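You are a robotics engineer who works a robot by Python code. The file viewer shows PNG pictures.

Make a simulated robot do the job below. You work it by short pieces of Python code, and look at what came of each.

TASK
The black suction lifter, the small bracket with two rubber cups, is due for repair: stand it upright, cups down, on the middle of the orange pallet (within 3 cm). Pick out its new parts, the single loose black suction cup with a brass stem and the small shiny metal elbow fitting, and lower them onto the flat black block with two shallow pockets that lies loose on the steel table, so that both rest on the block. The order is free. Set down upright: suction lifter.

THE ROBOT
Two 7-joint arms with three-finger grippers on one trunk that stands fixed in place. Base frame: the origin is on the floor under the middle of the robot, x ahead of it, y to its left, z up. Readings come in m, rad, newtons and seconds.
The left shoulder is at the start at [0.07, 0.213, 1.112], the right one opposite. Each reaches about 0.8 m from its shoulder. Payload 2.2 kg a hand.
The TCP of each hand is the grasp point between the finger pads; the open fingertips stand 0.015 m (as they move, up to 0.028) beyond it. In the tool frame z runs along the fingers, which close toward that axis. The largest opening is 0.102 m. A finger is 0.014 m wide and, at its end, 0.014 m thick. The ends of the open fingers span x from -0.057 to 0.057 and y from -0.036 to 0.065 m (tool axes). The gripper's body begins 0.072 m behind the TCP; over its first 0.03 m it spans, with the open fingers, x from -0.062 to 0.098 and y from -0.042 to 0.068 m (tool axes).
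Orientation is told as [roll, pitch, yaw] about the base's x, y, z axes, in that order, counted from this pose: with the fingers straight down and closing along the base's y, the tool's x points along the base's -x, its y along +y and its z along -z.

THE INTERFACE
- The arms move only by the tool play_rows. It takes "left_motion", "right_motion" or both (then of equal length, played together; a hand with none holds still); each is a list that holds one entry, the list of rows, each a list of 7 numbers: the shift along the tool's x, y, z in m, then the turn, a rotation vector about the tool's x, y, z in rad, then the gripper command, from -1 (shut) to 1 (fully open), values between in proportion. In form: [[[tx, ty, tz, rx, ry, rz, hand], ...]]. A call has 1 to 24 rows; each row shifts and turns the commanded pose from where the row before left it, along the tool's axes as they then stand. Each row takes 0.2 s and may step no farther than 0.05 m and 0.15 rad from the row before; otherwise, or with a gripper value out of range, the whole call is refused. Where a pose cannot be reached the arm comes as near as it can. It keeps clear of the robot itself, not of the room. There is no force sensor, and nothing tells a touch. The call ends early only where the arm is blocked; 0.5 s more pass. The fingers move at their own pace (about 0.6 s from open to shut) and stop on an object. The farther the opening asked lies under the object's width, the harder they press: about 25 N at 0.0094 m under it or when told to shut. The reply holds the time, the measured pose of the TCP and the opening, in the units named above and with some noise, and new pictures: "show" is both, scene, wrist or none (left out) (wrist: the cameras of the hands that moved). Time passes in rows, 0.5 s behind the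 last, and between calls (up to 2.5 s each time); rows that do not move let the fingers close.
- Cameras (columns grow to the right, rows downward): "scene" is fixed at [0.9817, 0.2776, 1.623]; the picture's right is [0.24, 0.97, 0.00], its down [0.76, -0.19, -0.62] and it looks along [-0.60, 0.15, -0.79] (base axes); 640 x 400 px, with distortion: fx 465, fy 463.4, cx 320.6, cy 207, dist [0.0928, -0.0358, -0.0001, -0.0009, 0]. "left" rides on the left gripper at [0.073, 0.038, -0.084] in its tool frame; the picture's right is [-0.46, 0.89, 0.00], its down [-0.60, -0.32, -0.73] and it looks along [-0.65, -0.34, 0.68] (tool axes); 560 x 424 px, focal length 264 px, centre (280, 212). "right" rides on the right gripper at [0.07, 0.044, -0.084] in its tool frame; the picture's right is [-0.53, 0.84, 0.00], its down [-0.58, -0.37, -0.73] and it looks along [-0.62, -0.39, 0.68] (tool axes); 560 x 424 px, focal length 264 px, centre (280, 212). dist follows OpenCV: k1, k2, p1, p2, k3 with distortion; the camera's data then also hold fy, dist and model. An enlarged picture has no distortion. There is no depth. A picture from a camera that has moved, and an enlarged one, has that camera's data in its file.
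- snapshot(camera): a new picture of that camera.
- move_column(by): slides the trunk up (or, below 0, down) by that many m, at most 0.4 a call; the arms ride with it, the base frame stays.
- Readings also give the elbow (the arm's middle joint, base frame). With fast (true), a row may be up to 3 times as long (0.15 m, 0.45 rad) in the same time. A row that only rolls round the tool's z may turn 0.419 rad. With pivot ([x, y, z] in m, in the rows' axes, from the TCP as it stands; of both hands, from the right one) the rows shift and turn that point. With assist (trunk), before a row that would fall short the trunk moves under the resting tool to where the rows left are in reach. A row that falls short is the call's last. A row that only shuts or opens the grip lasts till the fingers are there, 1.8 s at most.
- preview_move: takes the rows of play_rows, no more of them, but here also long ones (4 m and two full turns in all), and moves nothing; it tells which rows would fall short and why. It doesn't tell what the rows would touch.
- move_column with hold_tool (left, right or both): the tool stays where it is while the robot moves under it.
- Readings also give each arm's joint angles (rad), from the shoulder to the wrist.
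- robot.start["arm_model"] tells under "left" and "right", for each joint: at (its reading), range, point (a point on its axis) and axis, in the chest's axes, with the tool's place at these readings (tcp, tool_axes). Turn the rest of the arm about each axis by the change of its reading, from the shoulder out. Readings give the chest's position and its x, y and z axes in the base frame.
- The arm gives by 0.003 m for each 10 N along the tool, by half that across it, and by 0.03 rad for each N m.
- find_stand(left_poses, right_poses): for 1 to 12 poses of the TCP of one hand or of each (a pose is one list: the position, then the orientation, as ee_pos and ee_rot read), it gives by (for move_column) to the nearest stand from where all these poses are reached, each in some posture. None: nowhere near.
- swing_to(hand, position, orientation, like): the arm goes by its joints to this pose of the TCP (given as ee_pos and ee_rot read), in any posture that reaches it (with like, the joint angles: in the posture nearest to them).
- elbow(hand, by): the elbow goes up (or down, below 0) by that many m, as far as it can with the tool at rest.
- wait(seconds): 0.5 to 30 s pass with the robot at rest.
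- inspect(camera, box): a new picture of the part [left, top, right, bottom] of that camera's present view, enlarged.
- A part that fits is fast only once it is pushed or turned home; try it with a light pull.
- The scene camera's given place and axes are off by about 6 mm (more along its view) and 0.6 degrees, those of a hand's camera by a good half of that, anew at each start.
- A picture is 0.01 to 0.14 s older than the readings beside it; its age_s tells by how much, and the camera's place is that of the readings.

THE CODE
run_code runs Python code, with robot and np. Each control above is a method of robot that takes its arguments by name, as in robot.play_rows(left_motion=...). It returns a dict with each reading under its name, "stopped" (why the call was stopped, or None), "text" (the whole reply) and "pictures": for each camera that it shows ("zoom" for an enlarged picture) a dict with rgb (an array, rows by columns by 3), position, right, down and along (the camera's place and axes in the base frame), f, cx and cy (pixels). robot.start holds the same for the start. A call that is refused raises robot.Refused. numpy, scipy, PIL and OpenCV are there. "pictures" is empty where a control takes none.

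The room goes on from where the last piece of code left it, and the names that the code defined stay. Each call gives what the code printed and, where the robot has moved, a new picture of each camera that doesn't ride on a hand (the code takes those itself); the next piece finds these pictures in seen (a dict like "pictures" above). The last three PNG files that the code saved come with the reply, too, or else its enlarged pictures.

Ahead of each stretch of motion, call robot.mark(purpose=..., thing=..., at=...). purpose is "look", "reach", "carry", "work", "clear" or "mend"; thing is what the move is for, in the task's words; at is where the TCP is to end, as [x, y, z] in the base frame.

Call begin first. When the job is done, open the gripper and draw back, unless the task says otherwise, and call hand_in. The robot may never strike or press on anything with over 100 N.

Request:
begin()

```text
The code runs in /workdir/runs/start0.
t: 0.0
left_ee_pos: [0.3422, 0.4015, 1.0511]
left_ee_rot: [0.0, -0.002, 0.0]
left_gripper_width: 0.0999
left_joint angles: [0.141, 1.887, 0.162, 1.988, 1.986, -1.712, 0.452]
left_elbow: [0.0845, 0.4983, 1.2173]
right_ee_pos: [0.4083, 0.0549, 1.0483]
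right_ee_rot: [-0.001, 0.0, 0.002]
right_gripper_width: 0.0996
right_joint angles: [1.754, 0.072, -1.288, 1.534, -1.391, 1.868, -1.628]
right_elbow: [0.3635, -0.2086, 1.1775]
trunk travel left (down, up): [-0.65, 0.29]
chest position: [-0.0003, -0.0011, 1.1125]
chest axes: [[1.0, 0.0004, 0.0], [-0.0004, 1.0, 0.0], [0.0, 0.0, 1.0]]
at 0 s; pictures: scene
```

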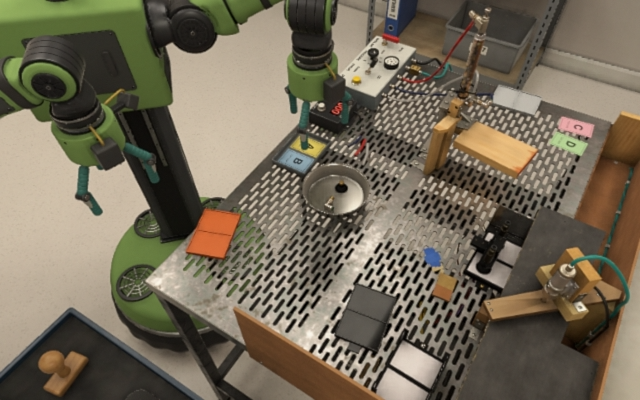

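```python
import numpy as np, cv2
from PIL import Image
print(robot.start.keys())
print(robot.start["arm_model"])
p=robot.start["pictures"]
for k,v in p.items(): print(k,{a:b for a,b in v.items() if a!='rgb'})
def save(pic,name,s=1):
    im=Image.fromarray(np.asarray(pic['rgb']).astype(np.uint8))
    if s!=1: im=im.resize((int(im.width*s),int(im.height*s)),Image.LANCZOS)
    im.save(name)
sc=robot.snapshot(camera="scene")['pictures']['scene']
save(sc,'scene.png',2.5)
l=robot.snapshot(camera="left")['pictures']; r=robot.snapshot(camera="right")['pictures']
print(l.keys(), r.keys())
save(l['left'],'l.png',2); save(r['right'],'r.png',2)
```

```text
dict_keys(['stopped', 'text', 't', 'left_ee_pos', 'left_ee_rot', 'left_gripper_width', 'left_joint angles', 'left_elbow', 'right_ee_pos', 'right_ee_rot', 'right_gripper_width', 'right_joint angles', 'right_elbow', 'trunk travel left (down, up)', 'chest position', 'chest axes', 'pictures', 'arm_model'])
{'left': {'at': [0.14102, 1.88653, 0.16179, 1.98863, 1.98549, -1.71164, 0.45134], 'range': [[-1.15192, 2.96706], [-0.40143, 2.56563], [-2.56563, 2.56563], [0.03491, 2.51327], [-2.86234, 2.86234], [-2.00713, 2.00713], [-3.00197, 3.00197]], 'point': [[0.07, 0.1462, 0.0], [0.07, 0.2133, 0.0], [0.0661, 0.2993, 0.0278], [0.0843, 0.4985, 0.1011], [0.1737, 0.4845, 0.1251], [0.3424, 0.4028, 0.1517], [0.3424, 0.4028, 0.0967]], 'axis': [[0.0, -1.0, 0.0], [0.9901, 0.0, 0.1406], [0.0437, -0.9506, -0.3075], [0.2914, 0.3065, -0.9062], [-0.8911, 0.4314, -0.1406], [-0.4357, -0.9001, 0.0], [-0.0002, 0.0001, 1.0]], 'slides': [False, False, False, False, False, False, False], 'tcp': [0.3424, 0.4028, -0.0618], 'tool_axes': [[-1.0, -0.0005, -0.0002], [-0.0005, 1.0, -0.0001], [0.0002, -0.0001, -1.0]]}, 'right': {'at': [1.7544, 0.07226, -1.28875, 1.53345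, -1.39068, 1.86785, -1.62804], 'range': [[-1.15192, 2.96706], [-0.40143, 2.56563], [-2.56563, 2.56563], [0.03491, 2.51327], [-2.86234, 2.86234], [-2.00713, 2.00713], [-3.00197, 3.00197]], 'point': [[0.07, -0.1462, 0.0], [0.07, -0.2133, 0.0], [0.1587, -0.2198, 0.0165], [0.3663, -0.2075, 0.0631], [0.3992, -0.1256, 0.0942], [0.4095, 0.0551, 0.1496], [0.4095, 0.0551, 0.0946]], 'axis': [[0.0, -1.0, 0.0], [0.1825, 0.0, -0.9832], [0.9806, -0.0722, 0.1821], [-0.1951, -0.2776, 0.9407], [0.0541, 0.9546, 0.2929], [-0.9984, 0.0565, 0.0001], [-0.0001, 0.0003, -1.0]], 'slides': [False, False, False, False, False, False, False], 'tcp': [0.4094, 0.0552, -0.0639], 'tool_axes': [[-1.0, -0.0007, 0.0001], [-0.0007, 1.0, 0.0003], [-0.0001, 0.0003, -1.0]]}}
scene {'position': array([0.9817, 0.2776, 1.623 ]), 'right': array([0.2354, 0.9719, 0.    ]), 'down': array([ 0.7647, -0.1852, -0.6172]), 'along': array([-0.5998,  0.1453, -0.7868]), 'f': 465.0, 'cx': 320.6, 'cy': 207.0, 'fy': 463.4, 'dist': array([ 0.0928, -0.0358, -0.0001, -0.0009,  0.    ]), 'model': 'radial', 'age_s': 0.076}
right {'position': array([0.3397, 0.0987, 1.1334]), 'right': array([5.327e-01, 8.464e-01, 4.000e-04]), 'down': array([ 0.5777, -0.3639,  0.7306]), 'along': array([ 0.6185, -0.389 , -0.6828]), 'f': 263.5, 'cx': 280.0, 'cy': 212.0, 'age_s': 0.038}
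left {'position': array([0.2695, 0.4422, 1.1333]), 'right': array([0.4626, 0.8867, 0.0013]), 'down': array([ 0.6038, -0.3161,  0.7317]), 'along': array([ 0.6492, -0.3376, -0.6815]), 'f': 263.5, 'cx': 280.0, 'cy': 212.0, 'age_s': 0.029}
dict_keys(['left']) dict_keys(['right'])
at 0 s; pictures: scene.png, l.png, r.png
```

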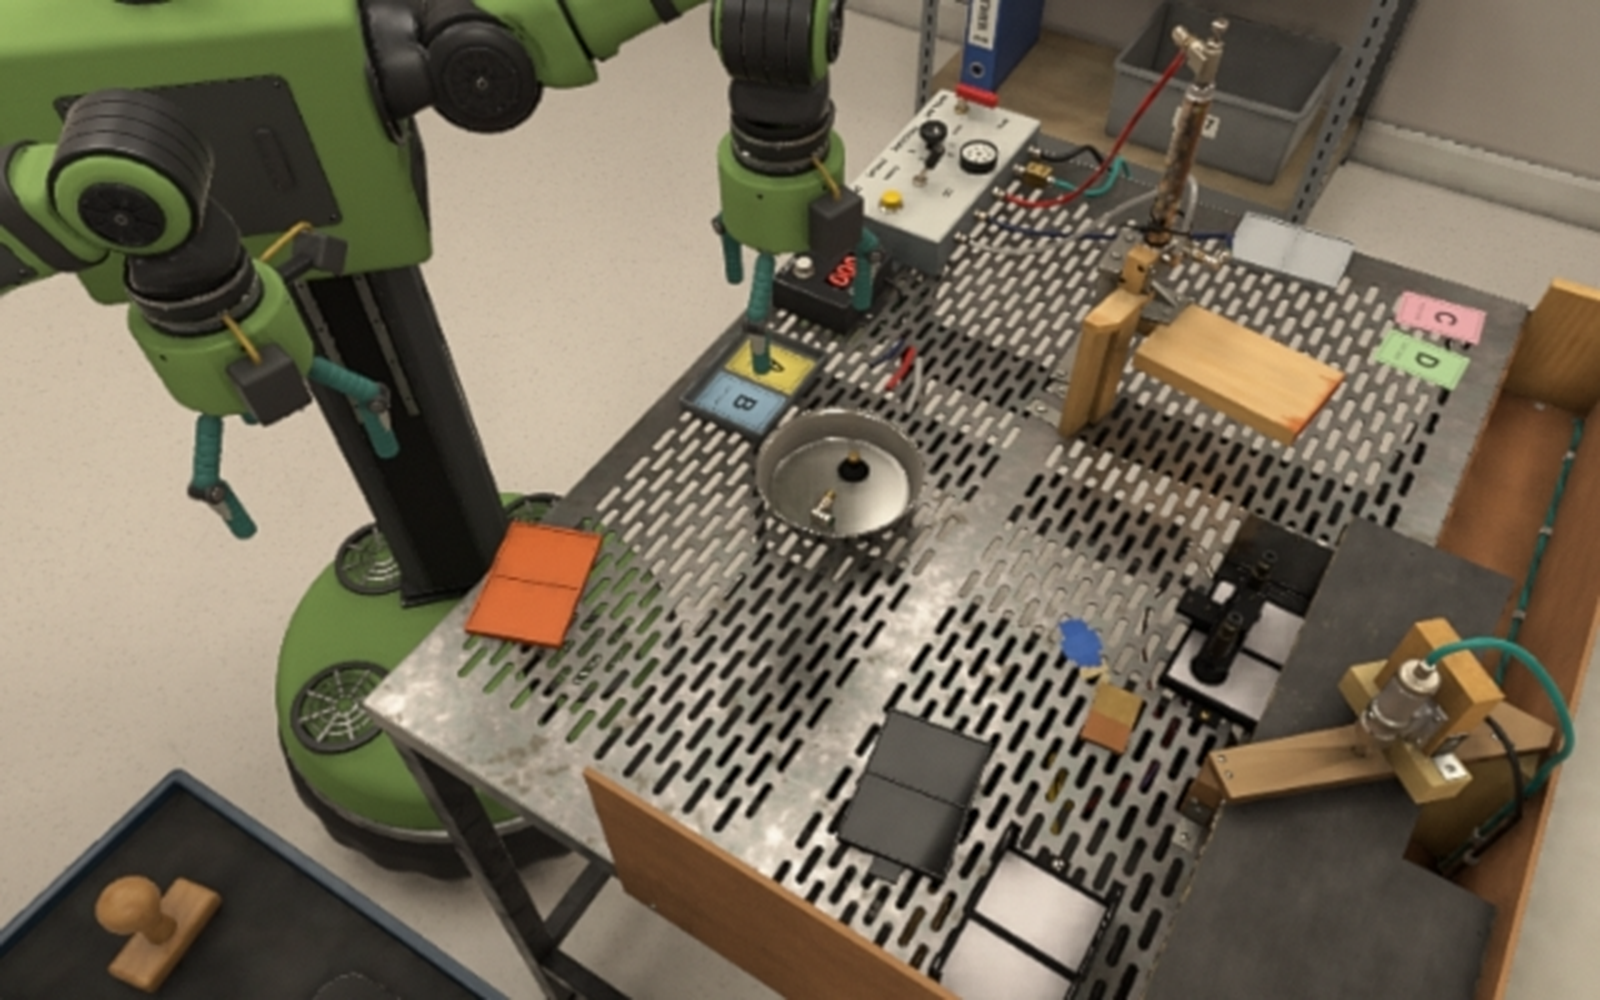

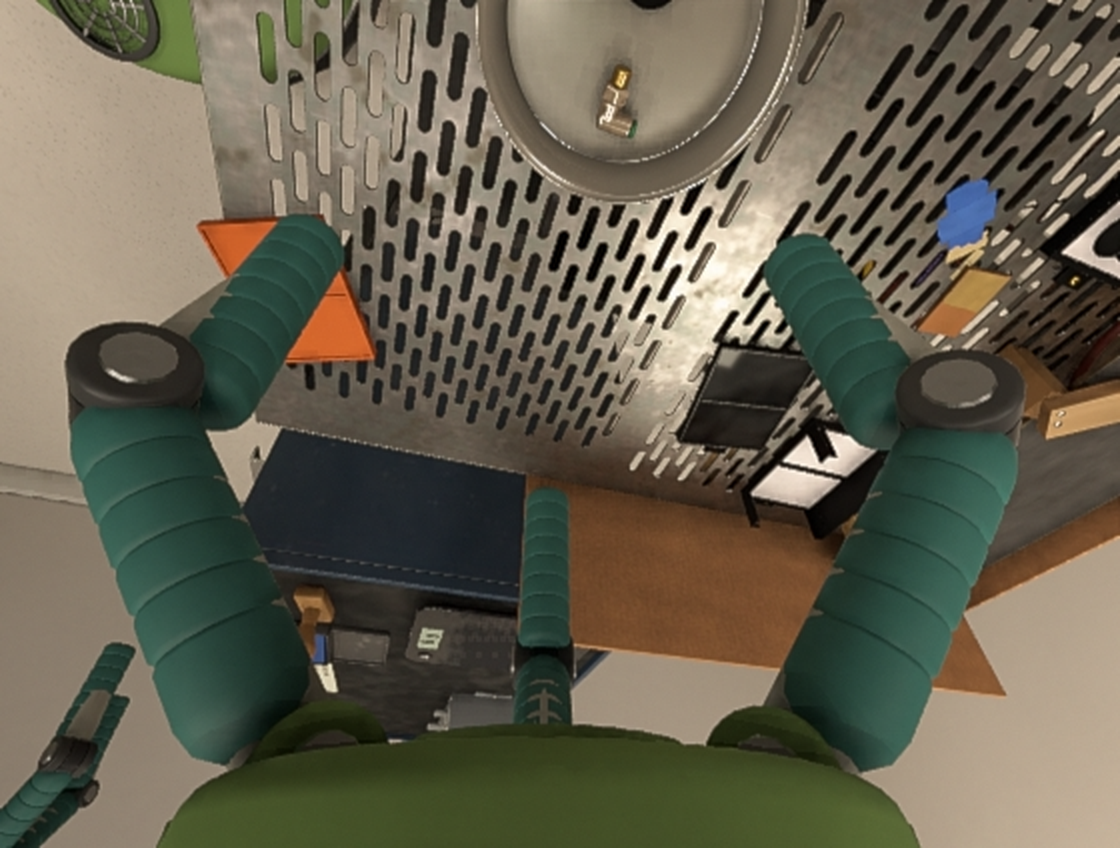

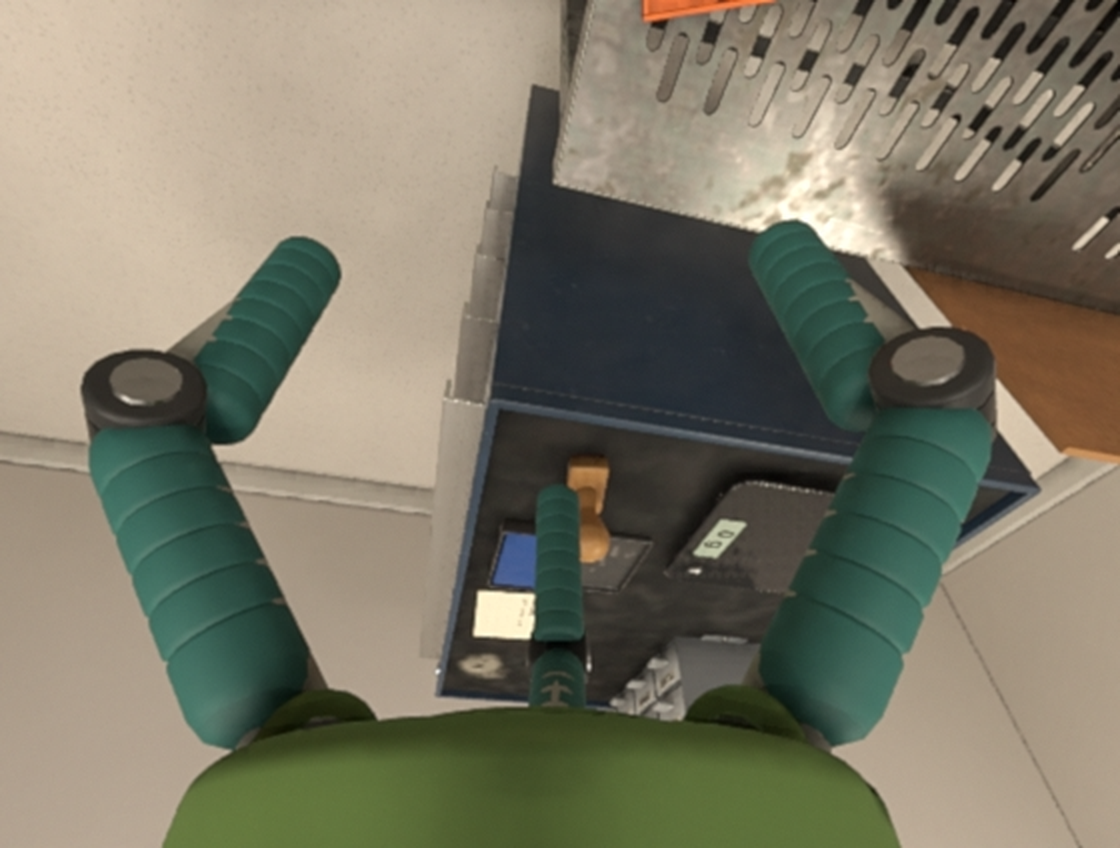

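```python
def zoom(cam,box,name):
    r=robot.inspect(camera=cam,box=box)
    z=r['pictures']['zoom']
    save(z,name)
    print(name,z['rgb'].shape,{a:b for a,b in z.items() if a!='rgb'})
    return z
zl=zoom('scene',[450,200,560,300],'a.png')
zp=zoom('scene',[290,150,390,230],'b.png')
zb=zoom('scene',[315,270,460,400],'c.png')
```

```text
a.png (397, 640, 3) {'position': array([0.9817, 0.2776, 1.623 ]), 'right': array([0.2354, 0.9719, 0.    ]), 'down': array([ 0.7647, -0.1852, -0.6172]), 'along': array([-0.5998,  0.1453, -0.7868]), 'f': 1854.8, 'cx': -403.9, 'cy': 27.9, 'age_s': 0.076}
b.png (397, 640, 3) {'position': array([0.9817, 0.2776, 1.623 ]), 'right': array([0.2354, 0.9719, 0.    ]), 'down': array([ 0.7647, -0.1852, -0.6172]), 'along': array([-0.5998,  0.1453, -0.7868]), 'f': 2299.4, 'cx': 224.1, 'cy': 282.4, 'age_s': 0.076}
c.png (397, 640, 3) {'position': array([0.9817, 0.2776, 1.623 ]), 'right': array([0.2354, 0.9719, 0.    ]), 'down': array([ 0.7647, -0.1852, -0.6172]), 'along': array([-0.5998,  0.1453, -0.7868]), 'f': 1439.2, 'cx': 114.7, 'cy': -194.0, 'age_s': 0.076}
at 0 s; pictures: a.png, b.png, c.png
```

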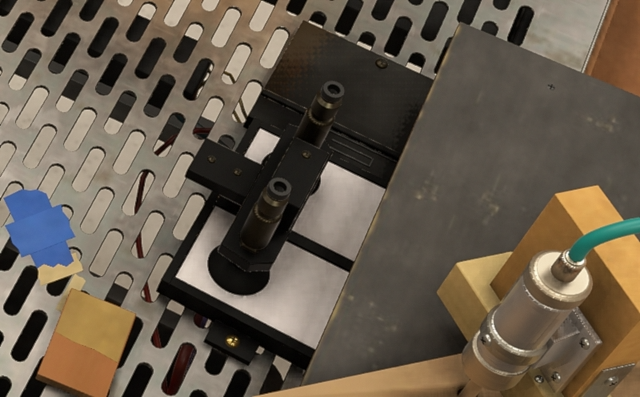

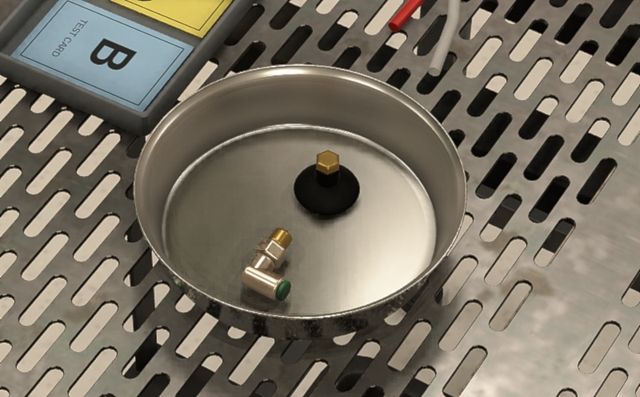

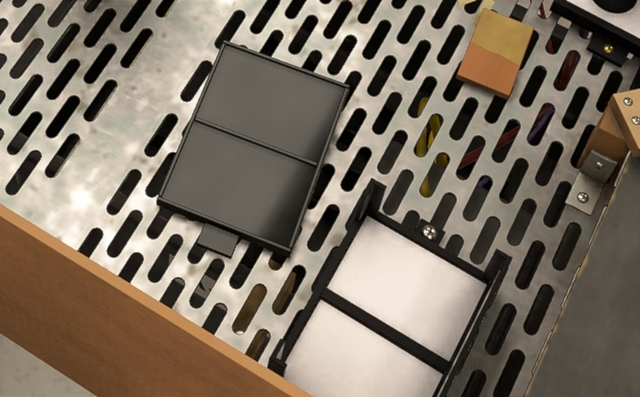

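```python
def zoom(cam,box,name,s=1):
    r=robot.inspect(camera=cam,box=box)
    z=r['pictures']['zoom']
    save(z,name,s)
    print(name,z['rgb'].shape,z['f'],z['cx'],z['cy'])
    return z
zl2=zoom('scene',[460,210,530,280],'a.png',2)
zo=zoom('scene',[175,195,255,270],'b.png',2)
zp2=zoom('scene',[315,172,360,218],'c.png',2)
```

```text
a.png (397, 640, 3) 2651.3 -661.8 -17.1
b.png (397, 640, 3) 2458.8 874.1 63.7
c.png (397, 640, 3) 3998.3 174.7 301.6
at 0 s; pictures: a.png, b.png, c.png
```

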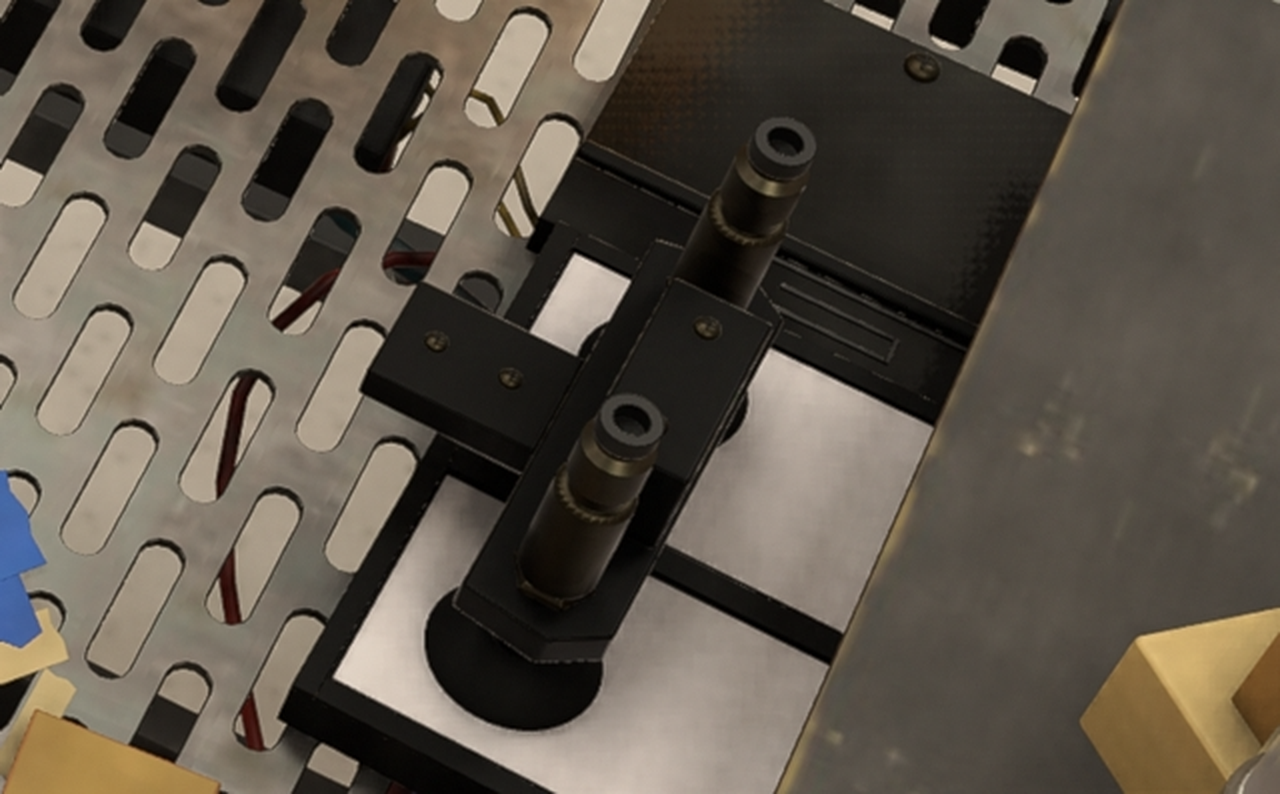

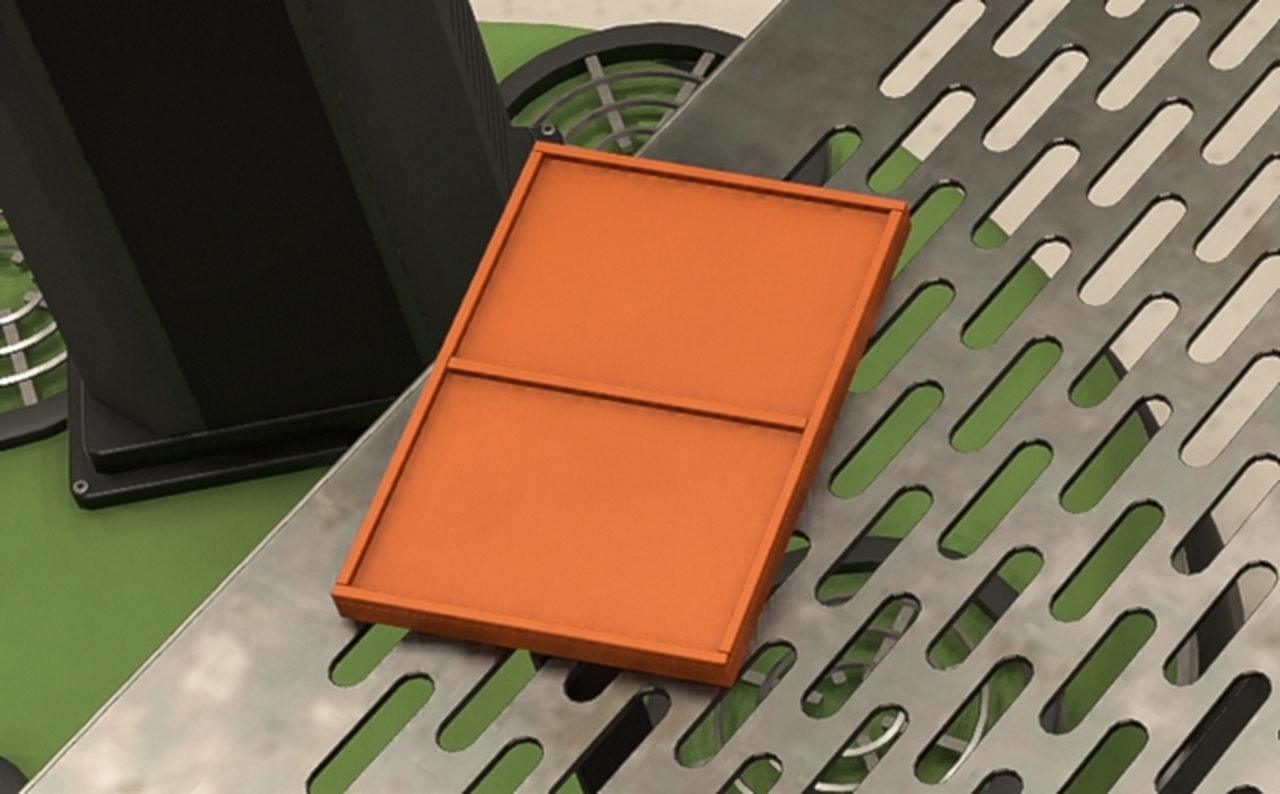

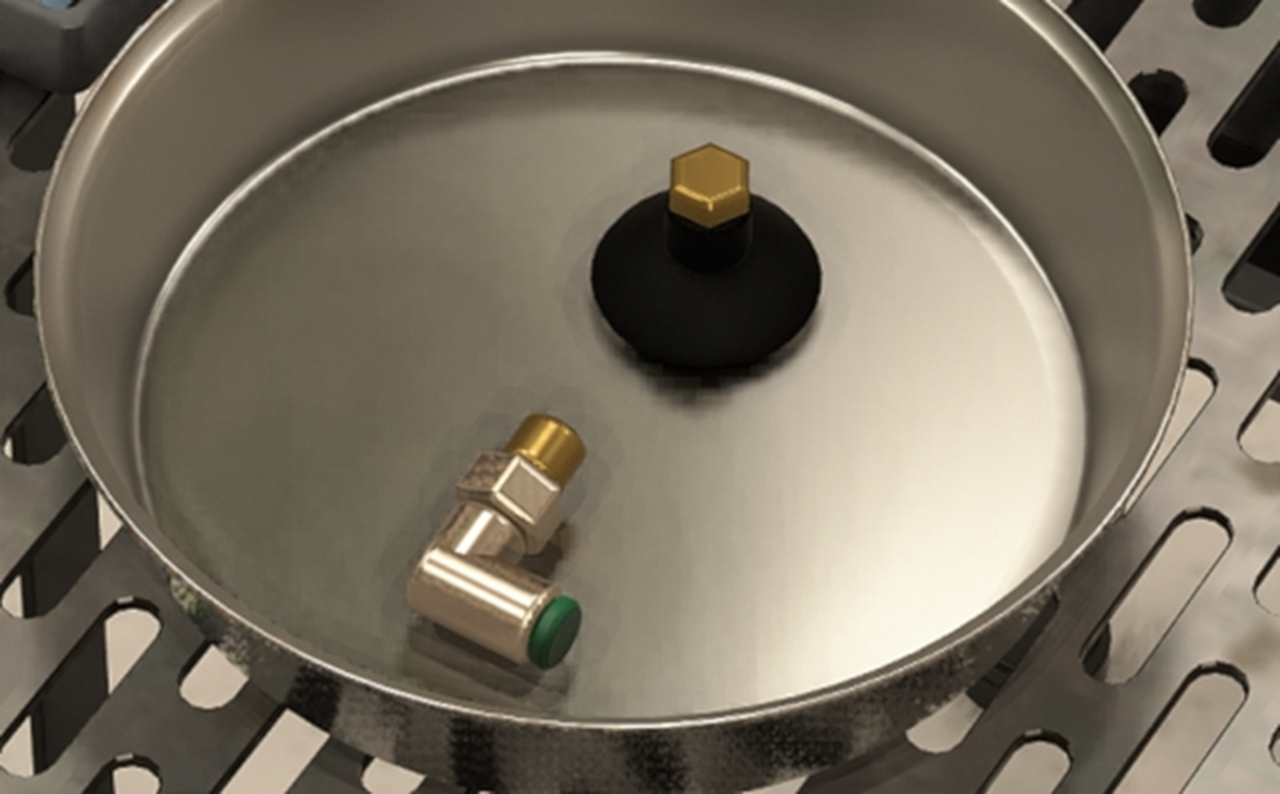

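```python
L0=l['left']; R0=r['right']
hl1=zoom('left',[240,0,400,106],'a.png',2)
hl2=zoom('left',[85,90,205,190],'b.png',2)
hl3=zoom('left',[320,150,450,260],'c.png',2)
```

```text
a.png (424, 560, 3) 922.2 140.0 742.0
b.png (424, 560, 3) 1117.2 852.4 517.3
c.png (424, 560, 3) 1015.7 -124.7 239.0
at 0 s; pictures: a.png, b.png, c.png
```

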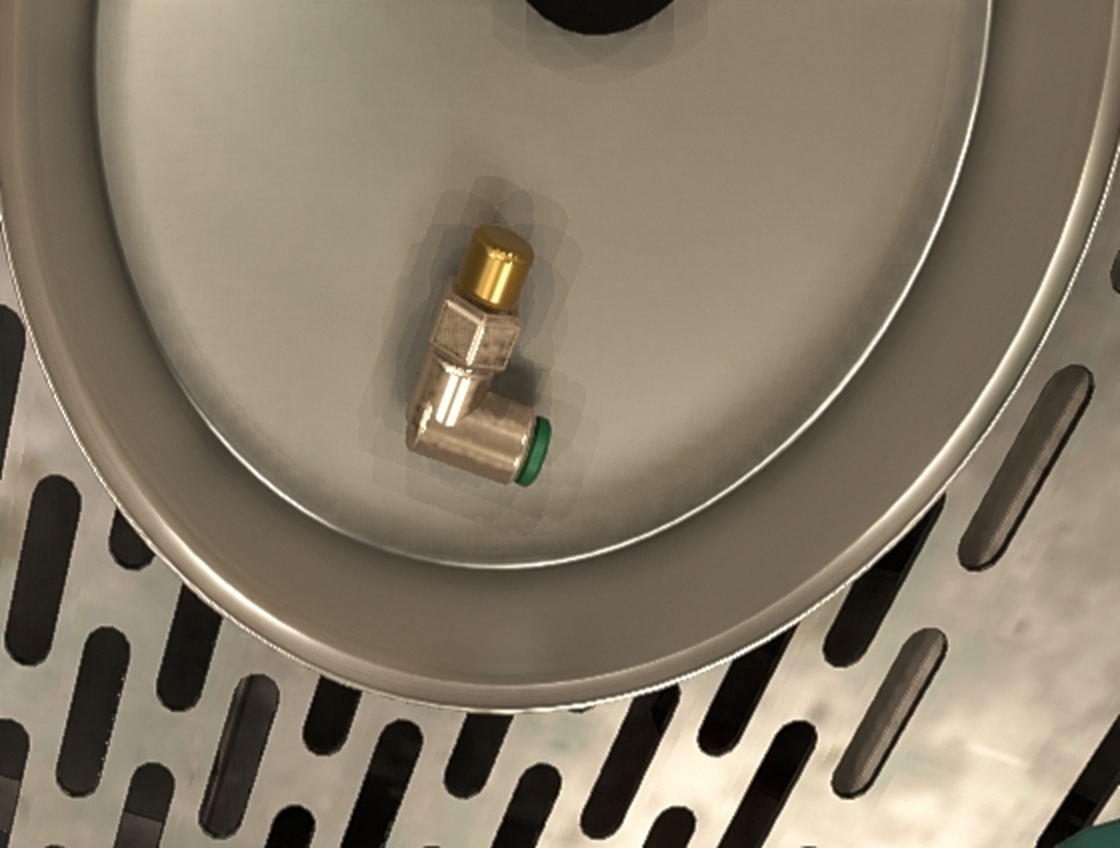

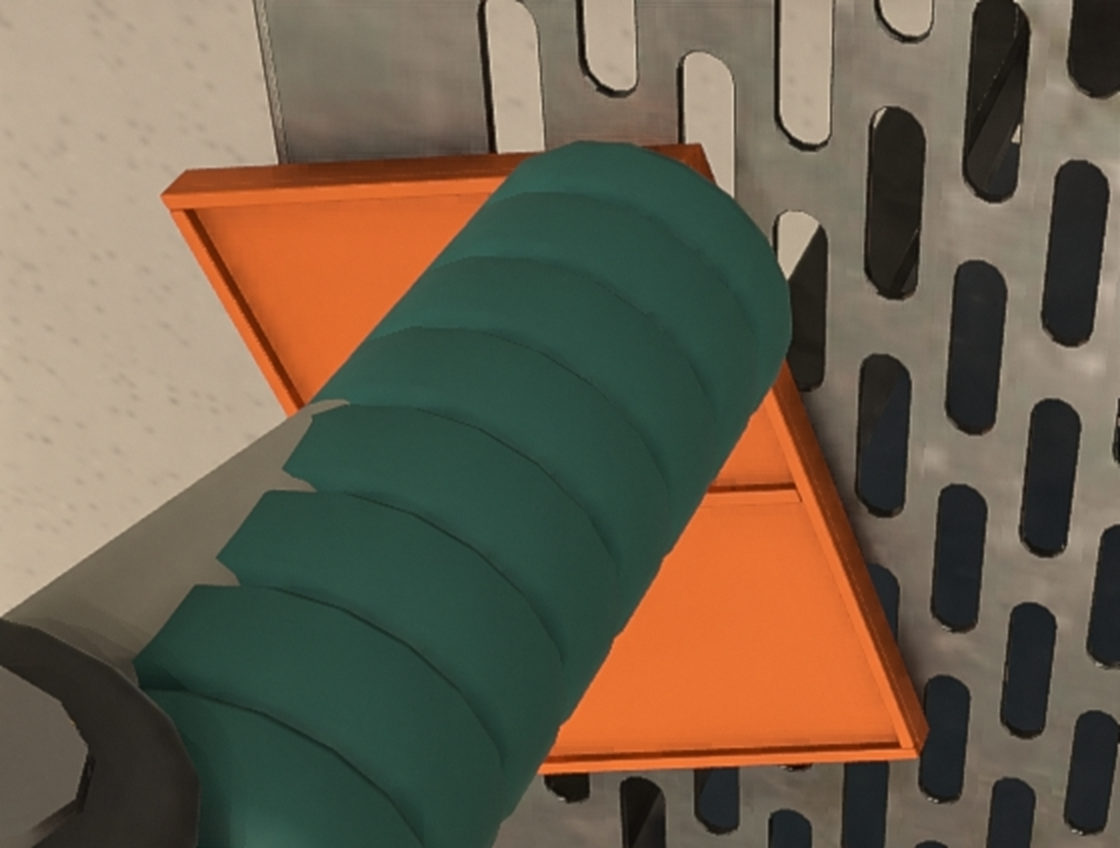

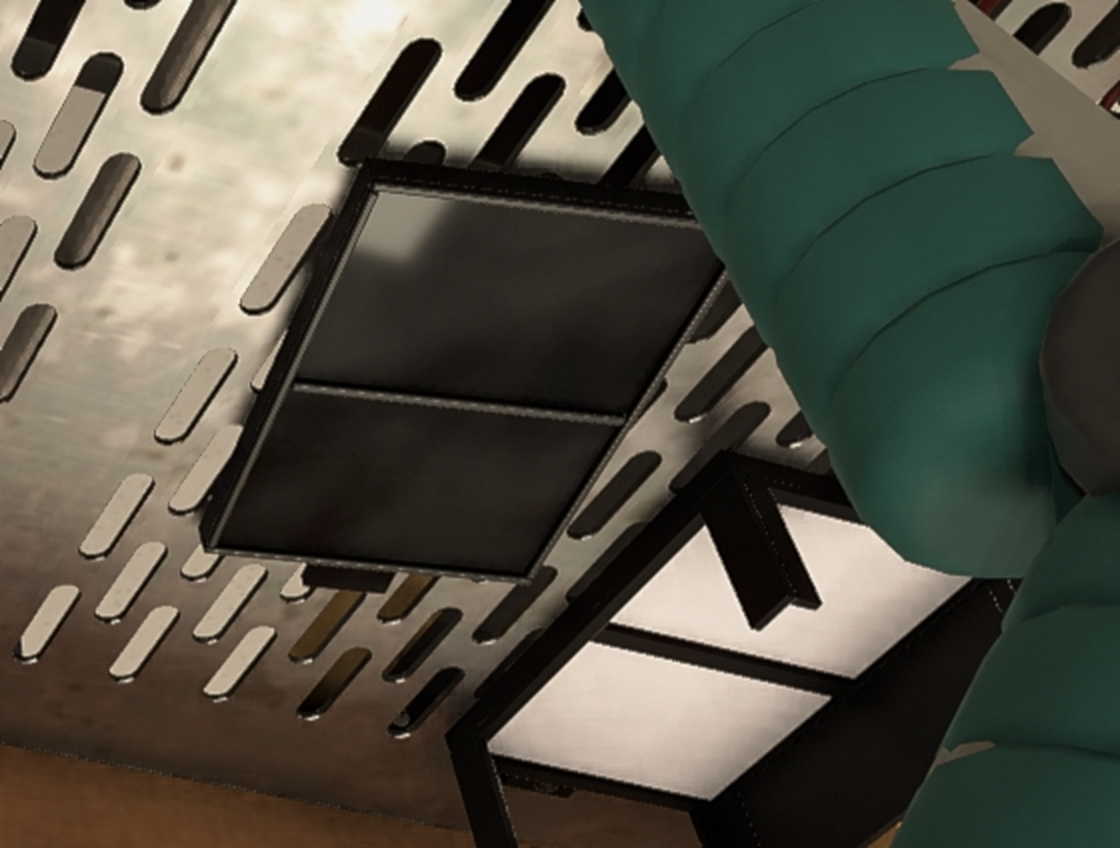

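```python
def ray(p,u,v,s=1):
    u=u/s; v=v/s
    if s!=1: u+=0.5/s-0.5; v+=0.5/s-0.5
    if 'dist' in p:
        K=np.array([[p['f'],0,p['cx']],[0,p['fy'],p['cy']],[0,0,1]])
        x,y=cv2.undistortPoints(np.array([[[u,v]]],float),K,np.array(p['dist']))[0,0]
    else:
        x=(u-p['cx'])/p['f']; y=(v-p['cy'])/p.get('fy',p['f'])
    d=np.array(p['along'])+x*np.array(p['right'])+y*np.array(p['down'])
    return np.array(p['position']),d/np.linalg.norm(d)
def tri(*rays):
    A=np.zeros((3,3)); b=np.zeros(3)
    for o,d in rays:
        M=np.eye(3)-np.outer(d,d); A+=M; b+=M@o
    x=np.linalg.solve(A,b)
    res=[np.linalg.norm(np.cross(x-o,d)) for o,d in rays]
    return np.round(x,4),np.round(res,4)
def onz(r,z):
    o,d=r; return np.round(o+d*(z-o[2])/d[2],4)
def proj(p,X,s=1):
    X=np.atleast_2d(X)-np.array(p['position'])
    x=X@p['right']; y=X@p['down']; z=X@p['along']
    x=x/z;y=y/z
    if 'dist' in p:
        r2=x*x+y*y;k=p['dist']; f=1+k[0]*r2+k[1]*r2*r2; x=x*f;y=y*f
    return np.stack([(p['f']*x+p['cx']+0.5)*s-0.5,(p.get('fy',p['f'])*y+p['cy']+.5)*s-.5],1)
print('pallet corner back-left',tri(ray(zo,537,143,2),ray(hl2,163,196,2)))
print('pallet corner front-right(near y-)',tri(ray(zo,727,665,2),ray(hl2,920,757,2)))
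print('elbow green',tri(ray(zp2,560,634,2),ray(hl1,540,452,2)))
print('elbow brass tip',tri(ray(zp2,556,434,2),ray(hl1,503,243,2)))
print('block c1',tri(ray(zb,223,42),ray(hl3,371,183,2)))
print('block c2',tri(ray(zb,159,200),ray(hl3,206,551,2)))
print('block c3',tri(ray(zb,292,251),ray(hl3,530,582,2)))
print('block mid L',tri(ray(zb,194,121),ray(hl3,294,386,2)))
print('block mid R',tri(ray(zb,318,165),ray(hl3,624,421,2)))
```

```text
pallet corner back-left (array([0.3066, 0.1761, 0.8183]), array([0.0066, 0.0066]))
pallet corner front-right(near y-) (array([0.4413, 0.1987, 0.8143]), array([0.0074, 0.0074]))
elbow green (array([0.3795, 0.4412, 0.8209]), array([0.0095, 0.0095]))
elbow brass tip (array([0.3504, 0.4474, 0.8247]), array([0.0102, 0.0102]))
block c1 (array([0.5618, 0.4417, 0.8082]), array([0.0084, 0.0084]))
block c2 (array([0.654 , 0.3757, 0.8098]), array([0.008, 0.008]))
block c3 (array([0.703 , 0.4427, 0.8098]), array([0.0076, 0.0076]))
block mid L (array([0.6101, 0.4101, 0.8088]), array([0.0073, 0.0073]))
block mid R (array([0.6563, 0.4741, 0.809 ]), array([0.0078, 0.0078]))
at 0 s; pictures: none, as the robot has not moved
```

```python
for z in [0.81,0.82,0.83]:
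    print(z,'cup near centre',onz(ray(zl2,514,655,2),z),'cup L',onz(ray(zl2,425,640,2),z),'R',onz(ray(zl2,603,675,2),z))
for z in [0.86,0.88,0.90,0.92]:
    print(z,'post near',onz(ray(zl2,631,420,2),z),'post far',onz(ray(zl2,784,143,2),z))
for z in [0.815]:
    P=[onz(ray(zo,u,v,2),z) for u,v in [(537,143),(907,202),(727,665),(332,594)]]
    print(np.array(P),np.mean(P,0),[np.linalg.norm(P[i]-P[i-1]) for i in range(4)])
    P=[onz(ray(zb,u,v),z) for u,v in [(223,42),(349,86),(292,251),(159,200)]]
    print(np.array(P),np.mean(P,0),[np.linalg.norm(P[i]-P[i-1]) for i in range(4)])
print(onz(ray(zp2,706,275,2),0.805))
z1=zoom('scene',[420,150,640,400],'a.png',2)
z2=zoom('left',[460,60,560,200],'b.png',2)
```

```text
0.81 cup near centre [0.5888 0.7071 0.81  ] cup L [0.5823 0.6931 0.81  ] R [0.5963 0.7205 0.81  ]
0.82 cup near centre [0.5937 0.7018 0.82  ] cup L [0.5872 0.688  0.82  ] R [0.601  0.7151 0.82  ]
0.83 cup near centre [0.5985 0.6965 0.83  ] cup L [0.5921 0.6829 0.83  ] R [0.6058 0.7096 0.83  ]
0.86 post near [0.5749 0.7207 0.86  ] post far [0.5273 0.7741 0.86  ]
0.88 post near [0.5856 0.7091 0.88  ] post far [0.5393 0.7611 0.88  ]
0.9 post near [0.5962 0.6975 0.9   ] post far [0.5512 0.748  0.9   ]
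0.92 post near [0.6069 0.6859 0.92  ] post far [0.5631 0.735  0.92  ]
[[0.3102 0.1805 0.815 ]
 [0.3437 0.2534 0.815 ]
 [0.4471 0.2049 0.815 ]
 [0.4128 0.1321 0.815 ]] [0.37845  0.192725 0.815   ] [np.float64(0.11344302534752855), np.float64(0.08022879782222843), np.float64(0.11420950048047666), np.float64(0.08047564849070804)]
[[0.5662 0.4487 0.815 ]
 [0.614  0.5159 0.815 ]
 [0.7054 0.4493 0.815 ]
 [0.6577 0.3829 0.815 ]] [0.635825 0.4492   0.815   ] [np.float64(0.11270266190290262), np.float64(0.08246623551490635), np.float64(0.1130907600115943), np.float64(0.08175726267433372)]
[0.3148 0.4884 0.805 ]
a.png (397, 640, 3) 746.2 110.0 91.2
b.png (424, 560, 3) 798.0 -288.0 460.3
at 0 s; pictures: a.png, b.png
```

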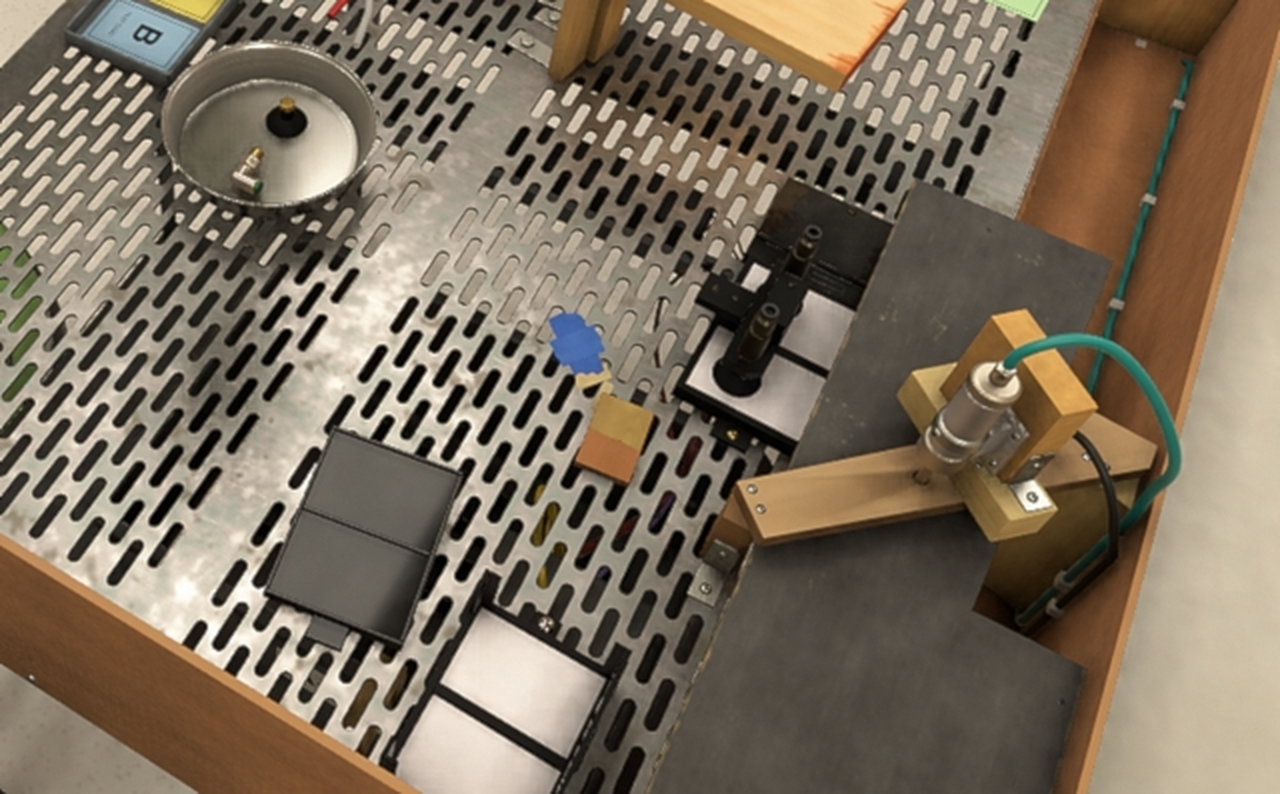

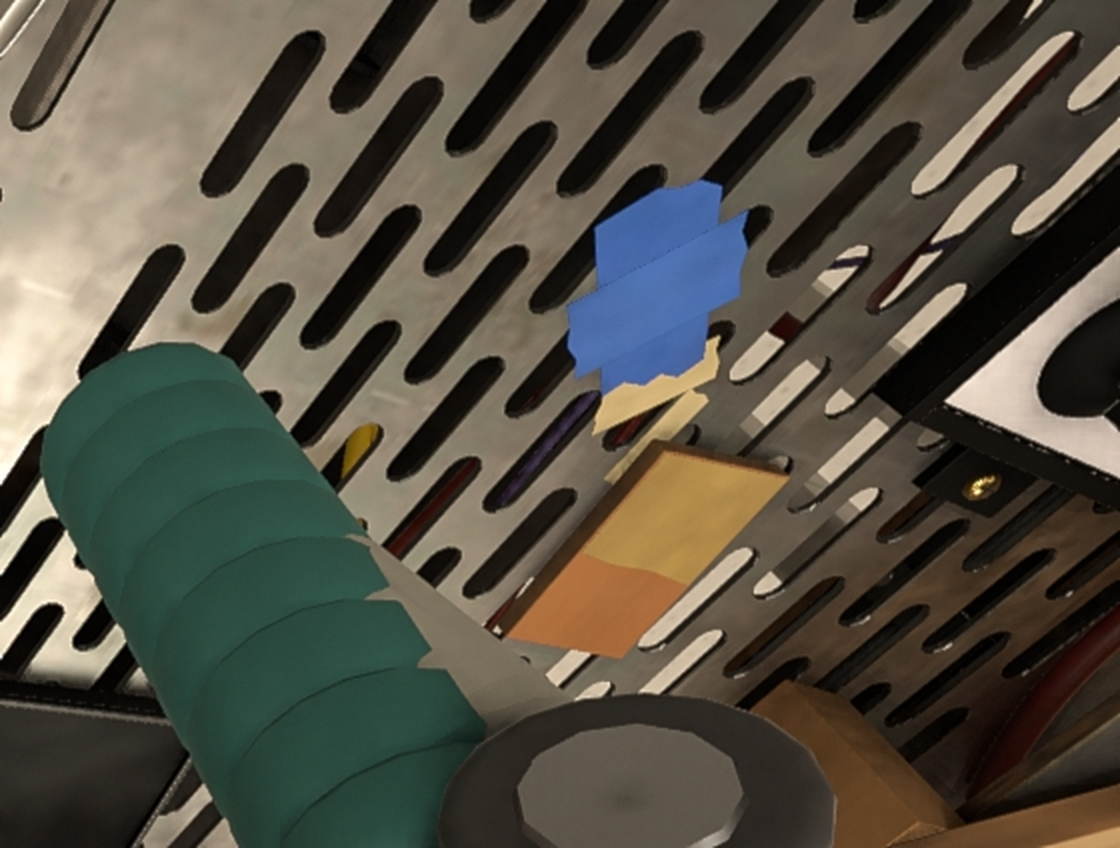

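```python
sR=zoom('scene',[60,110,180,225],'a.png',2)
sL=zoom('scene',[275,60,365,160],'b.png',2)
from scipy.spatial.transform import Rotation as Rot
R0m=np.diag([-1.,1,-1])
def Rof(rpy): return Rot.from_euler('xyz',rpy).as_matrix()@R0m
def rpyof(R): return Rot.from_matrix(R@R0m).as_euler('xyz')
st=robot.start
for h,z in (('right',sR),('left',sL)):
    R=Rof(st[h+'_ee_rot']);p=np.array(st[h+'_ee_pos'])
    for a in (90,210,330):
        X=p+R@np.array([0.057*np.cos(np.radians(a)),0.057*np.sin(np.radians(a)),0.015])
        print(h,a,X,proj(z,X,2))
hz=zoom('left',[0,60,560,424],'c.png',2)
```

```text
a.png (397, 640, 3) 1617.3 1003.1 334.4
b.png (397, 640, 3) 1861.0 322.2 585.0
right 90 [0.40818603 0.11188486 1.03324301] [[785.11090027 488.25625787]]
right 210 [0.45772038 0.0264838  1.03332851] [[404.53197633 711.88185156]]
right 330 [0.35899368 0.02628634 1.03332851] [[428.29758973 403.98945281]]
left 90 [0.34223    0.4585     1.03610003] [[752.87528182 486.10395723]]
left 210 [0.39159335 0.373      1.03619876] [[437.63602481 691.51495729]]
left 330 [0.29286665 0.373      1.0360013 ] [[354.16566894 407.89161896]]
c.png (424, 560, 3) 263.5 280.0 212.0
at 0 s; pictures: a.png, b.png, c.png
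```

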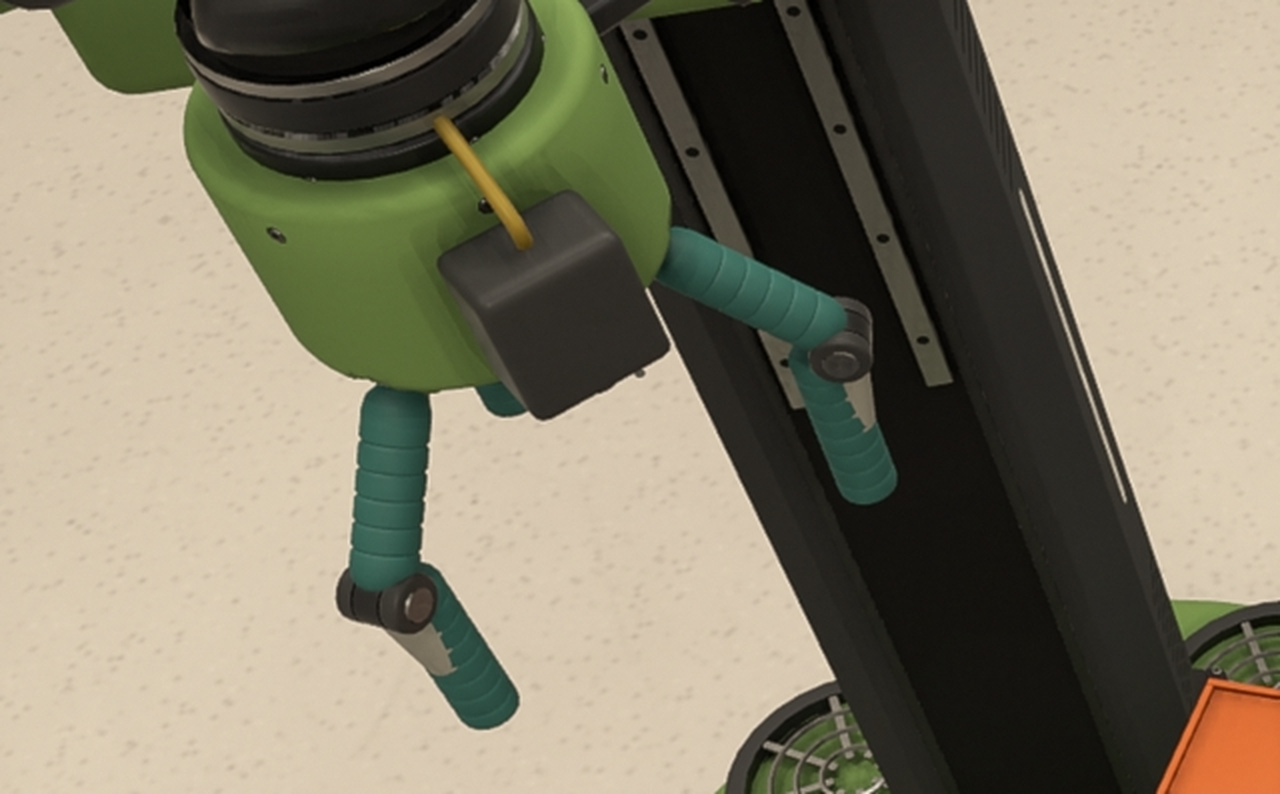

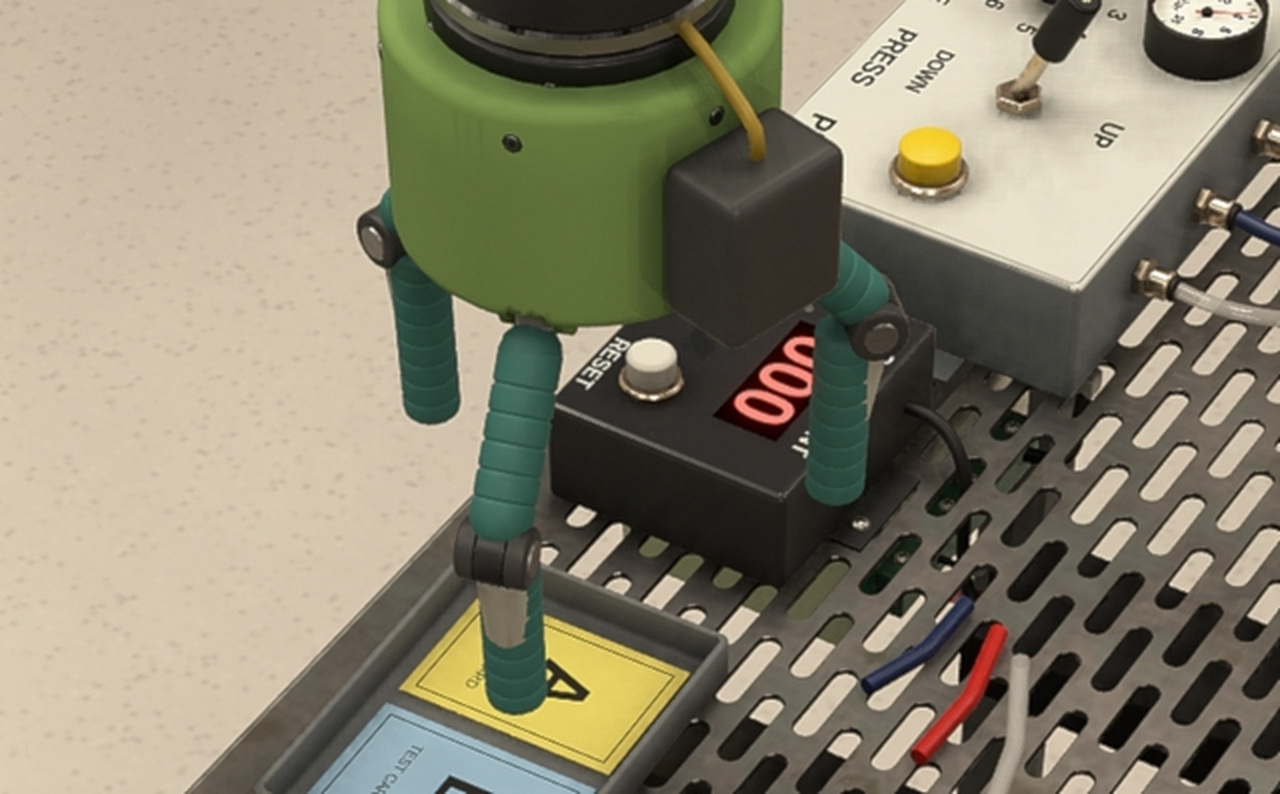

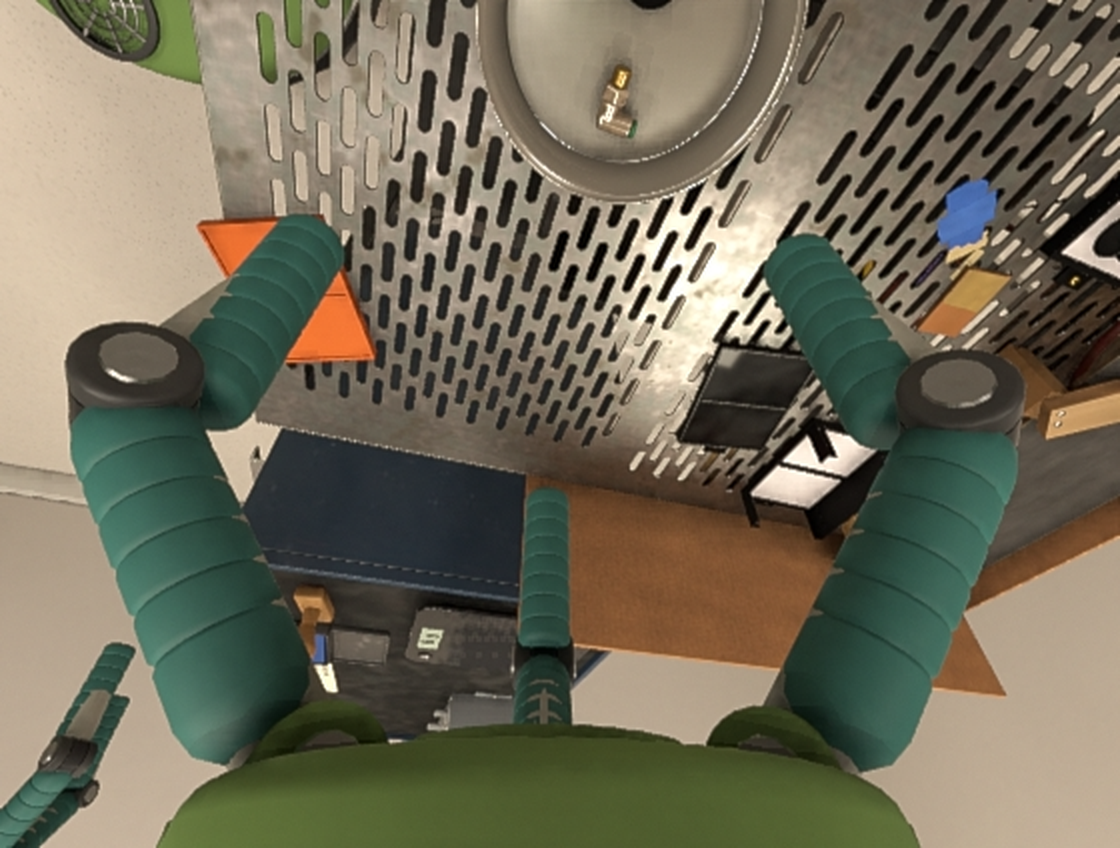

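```python
fa=zoom('left',[85,100,185,200],'a.png',2)
fb=zoom('left',[365,110,465,210],'b.png',2)
fc=zoom('left',[225,235,325,335],'c.png',2)
for z in (fa,fb,fc): print({a:b for a,b in z.items() if a!='rgb'})
stL=robot.snapshot(camera='left')
print(stL['text'])
```

```text
a.png (424, 560, 3) 1117.2 894.8 474.9
b.png (424, 560, 3) 1117.2 -292.4 432.5
c.png (424, 560, 3) 1117.2 301.2 -97.5
{'position': array([0.2695, 0.4422, 1.1333]), 'right': array([0.4626, 0.8867, 0.0013]), 'down': array([ 0.6038, -0.3161,  0.7317]), 'along': array([ 0.6492, -0.3376, -0.6815]), 'f': 1117.2, 'cx': 894.8, 'cy': 474.9, 'age_s': 0.029}
{'position': array([0.2695, 0.4422, 1.1333]), 'right': array([0.4626, 0.8867, 0.0013]), 'down': array([ 0.6038, -0.3161,  0.7317]), 'along': array([ 0.6492, -0.3376, -0.6815]), 'f': 1117.2, 'cx': -292.4, 'cy': 432.5, 'age_s': 0.029}
{'position': array([0.2695, 0.4422, 1.1333]), 'right': array([0.4626, 0.8867, 0.0013]), 'down': array([ 0.6038, -0.3161,  0.7317]), 'along': array([ 0.6492, -0.3376, -0.6815]), 'f': 1117.2, 'cx': 301.2, 'cy': -97.5, 'age_s': 0.029}
taken
at 0 s; pictures: a.png, b.png, c.png
```

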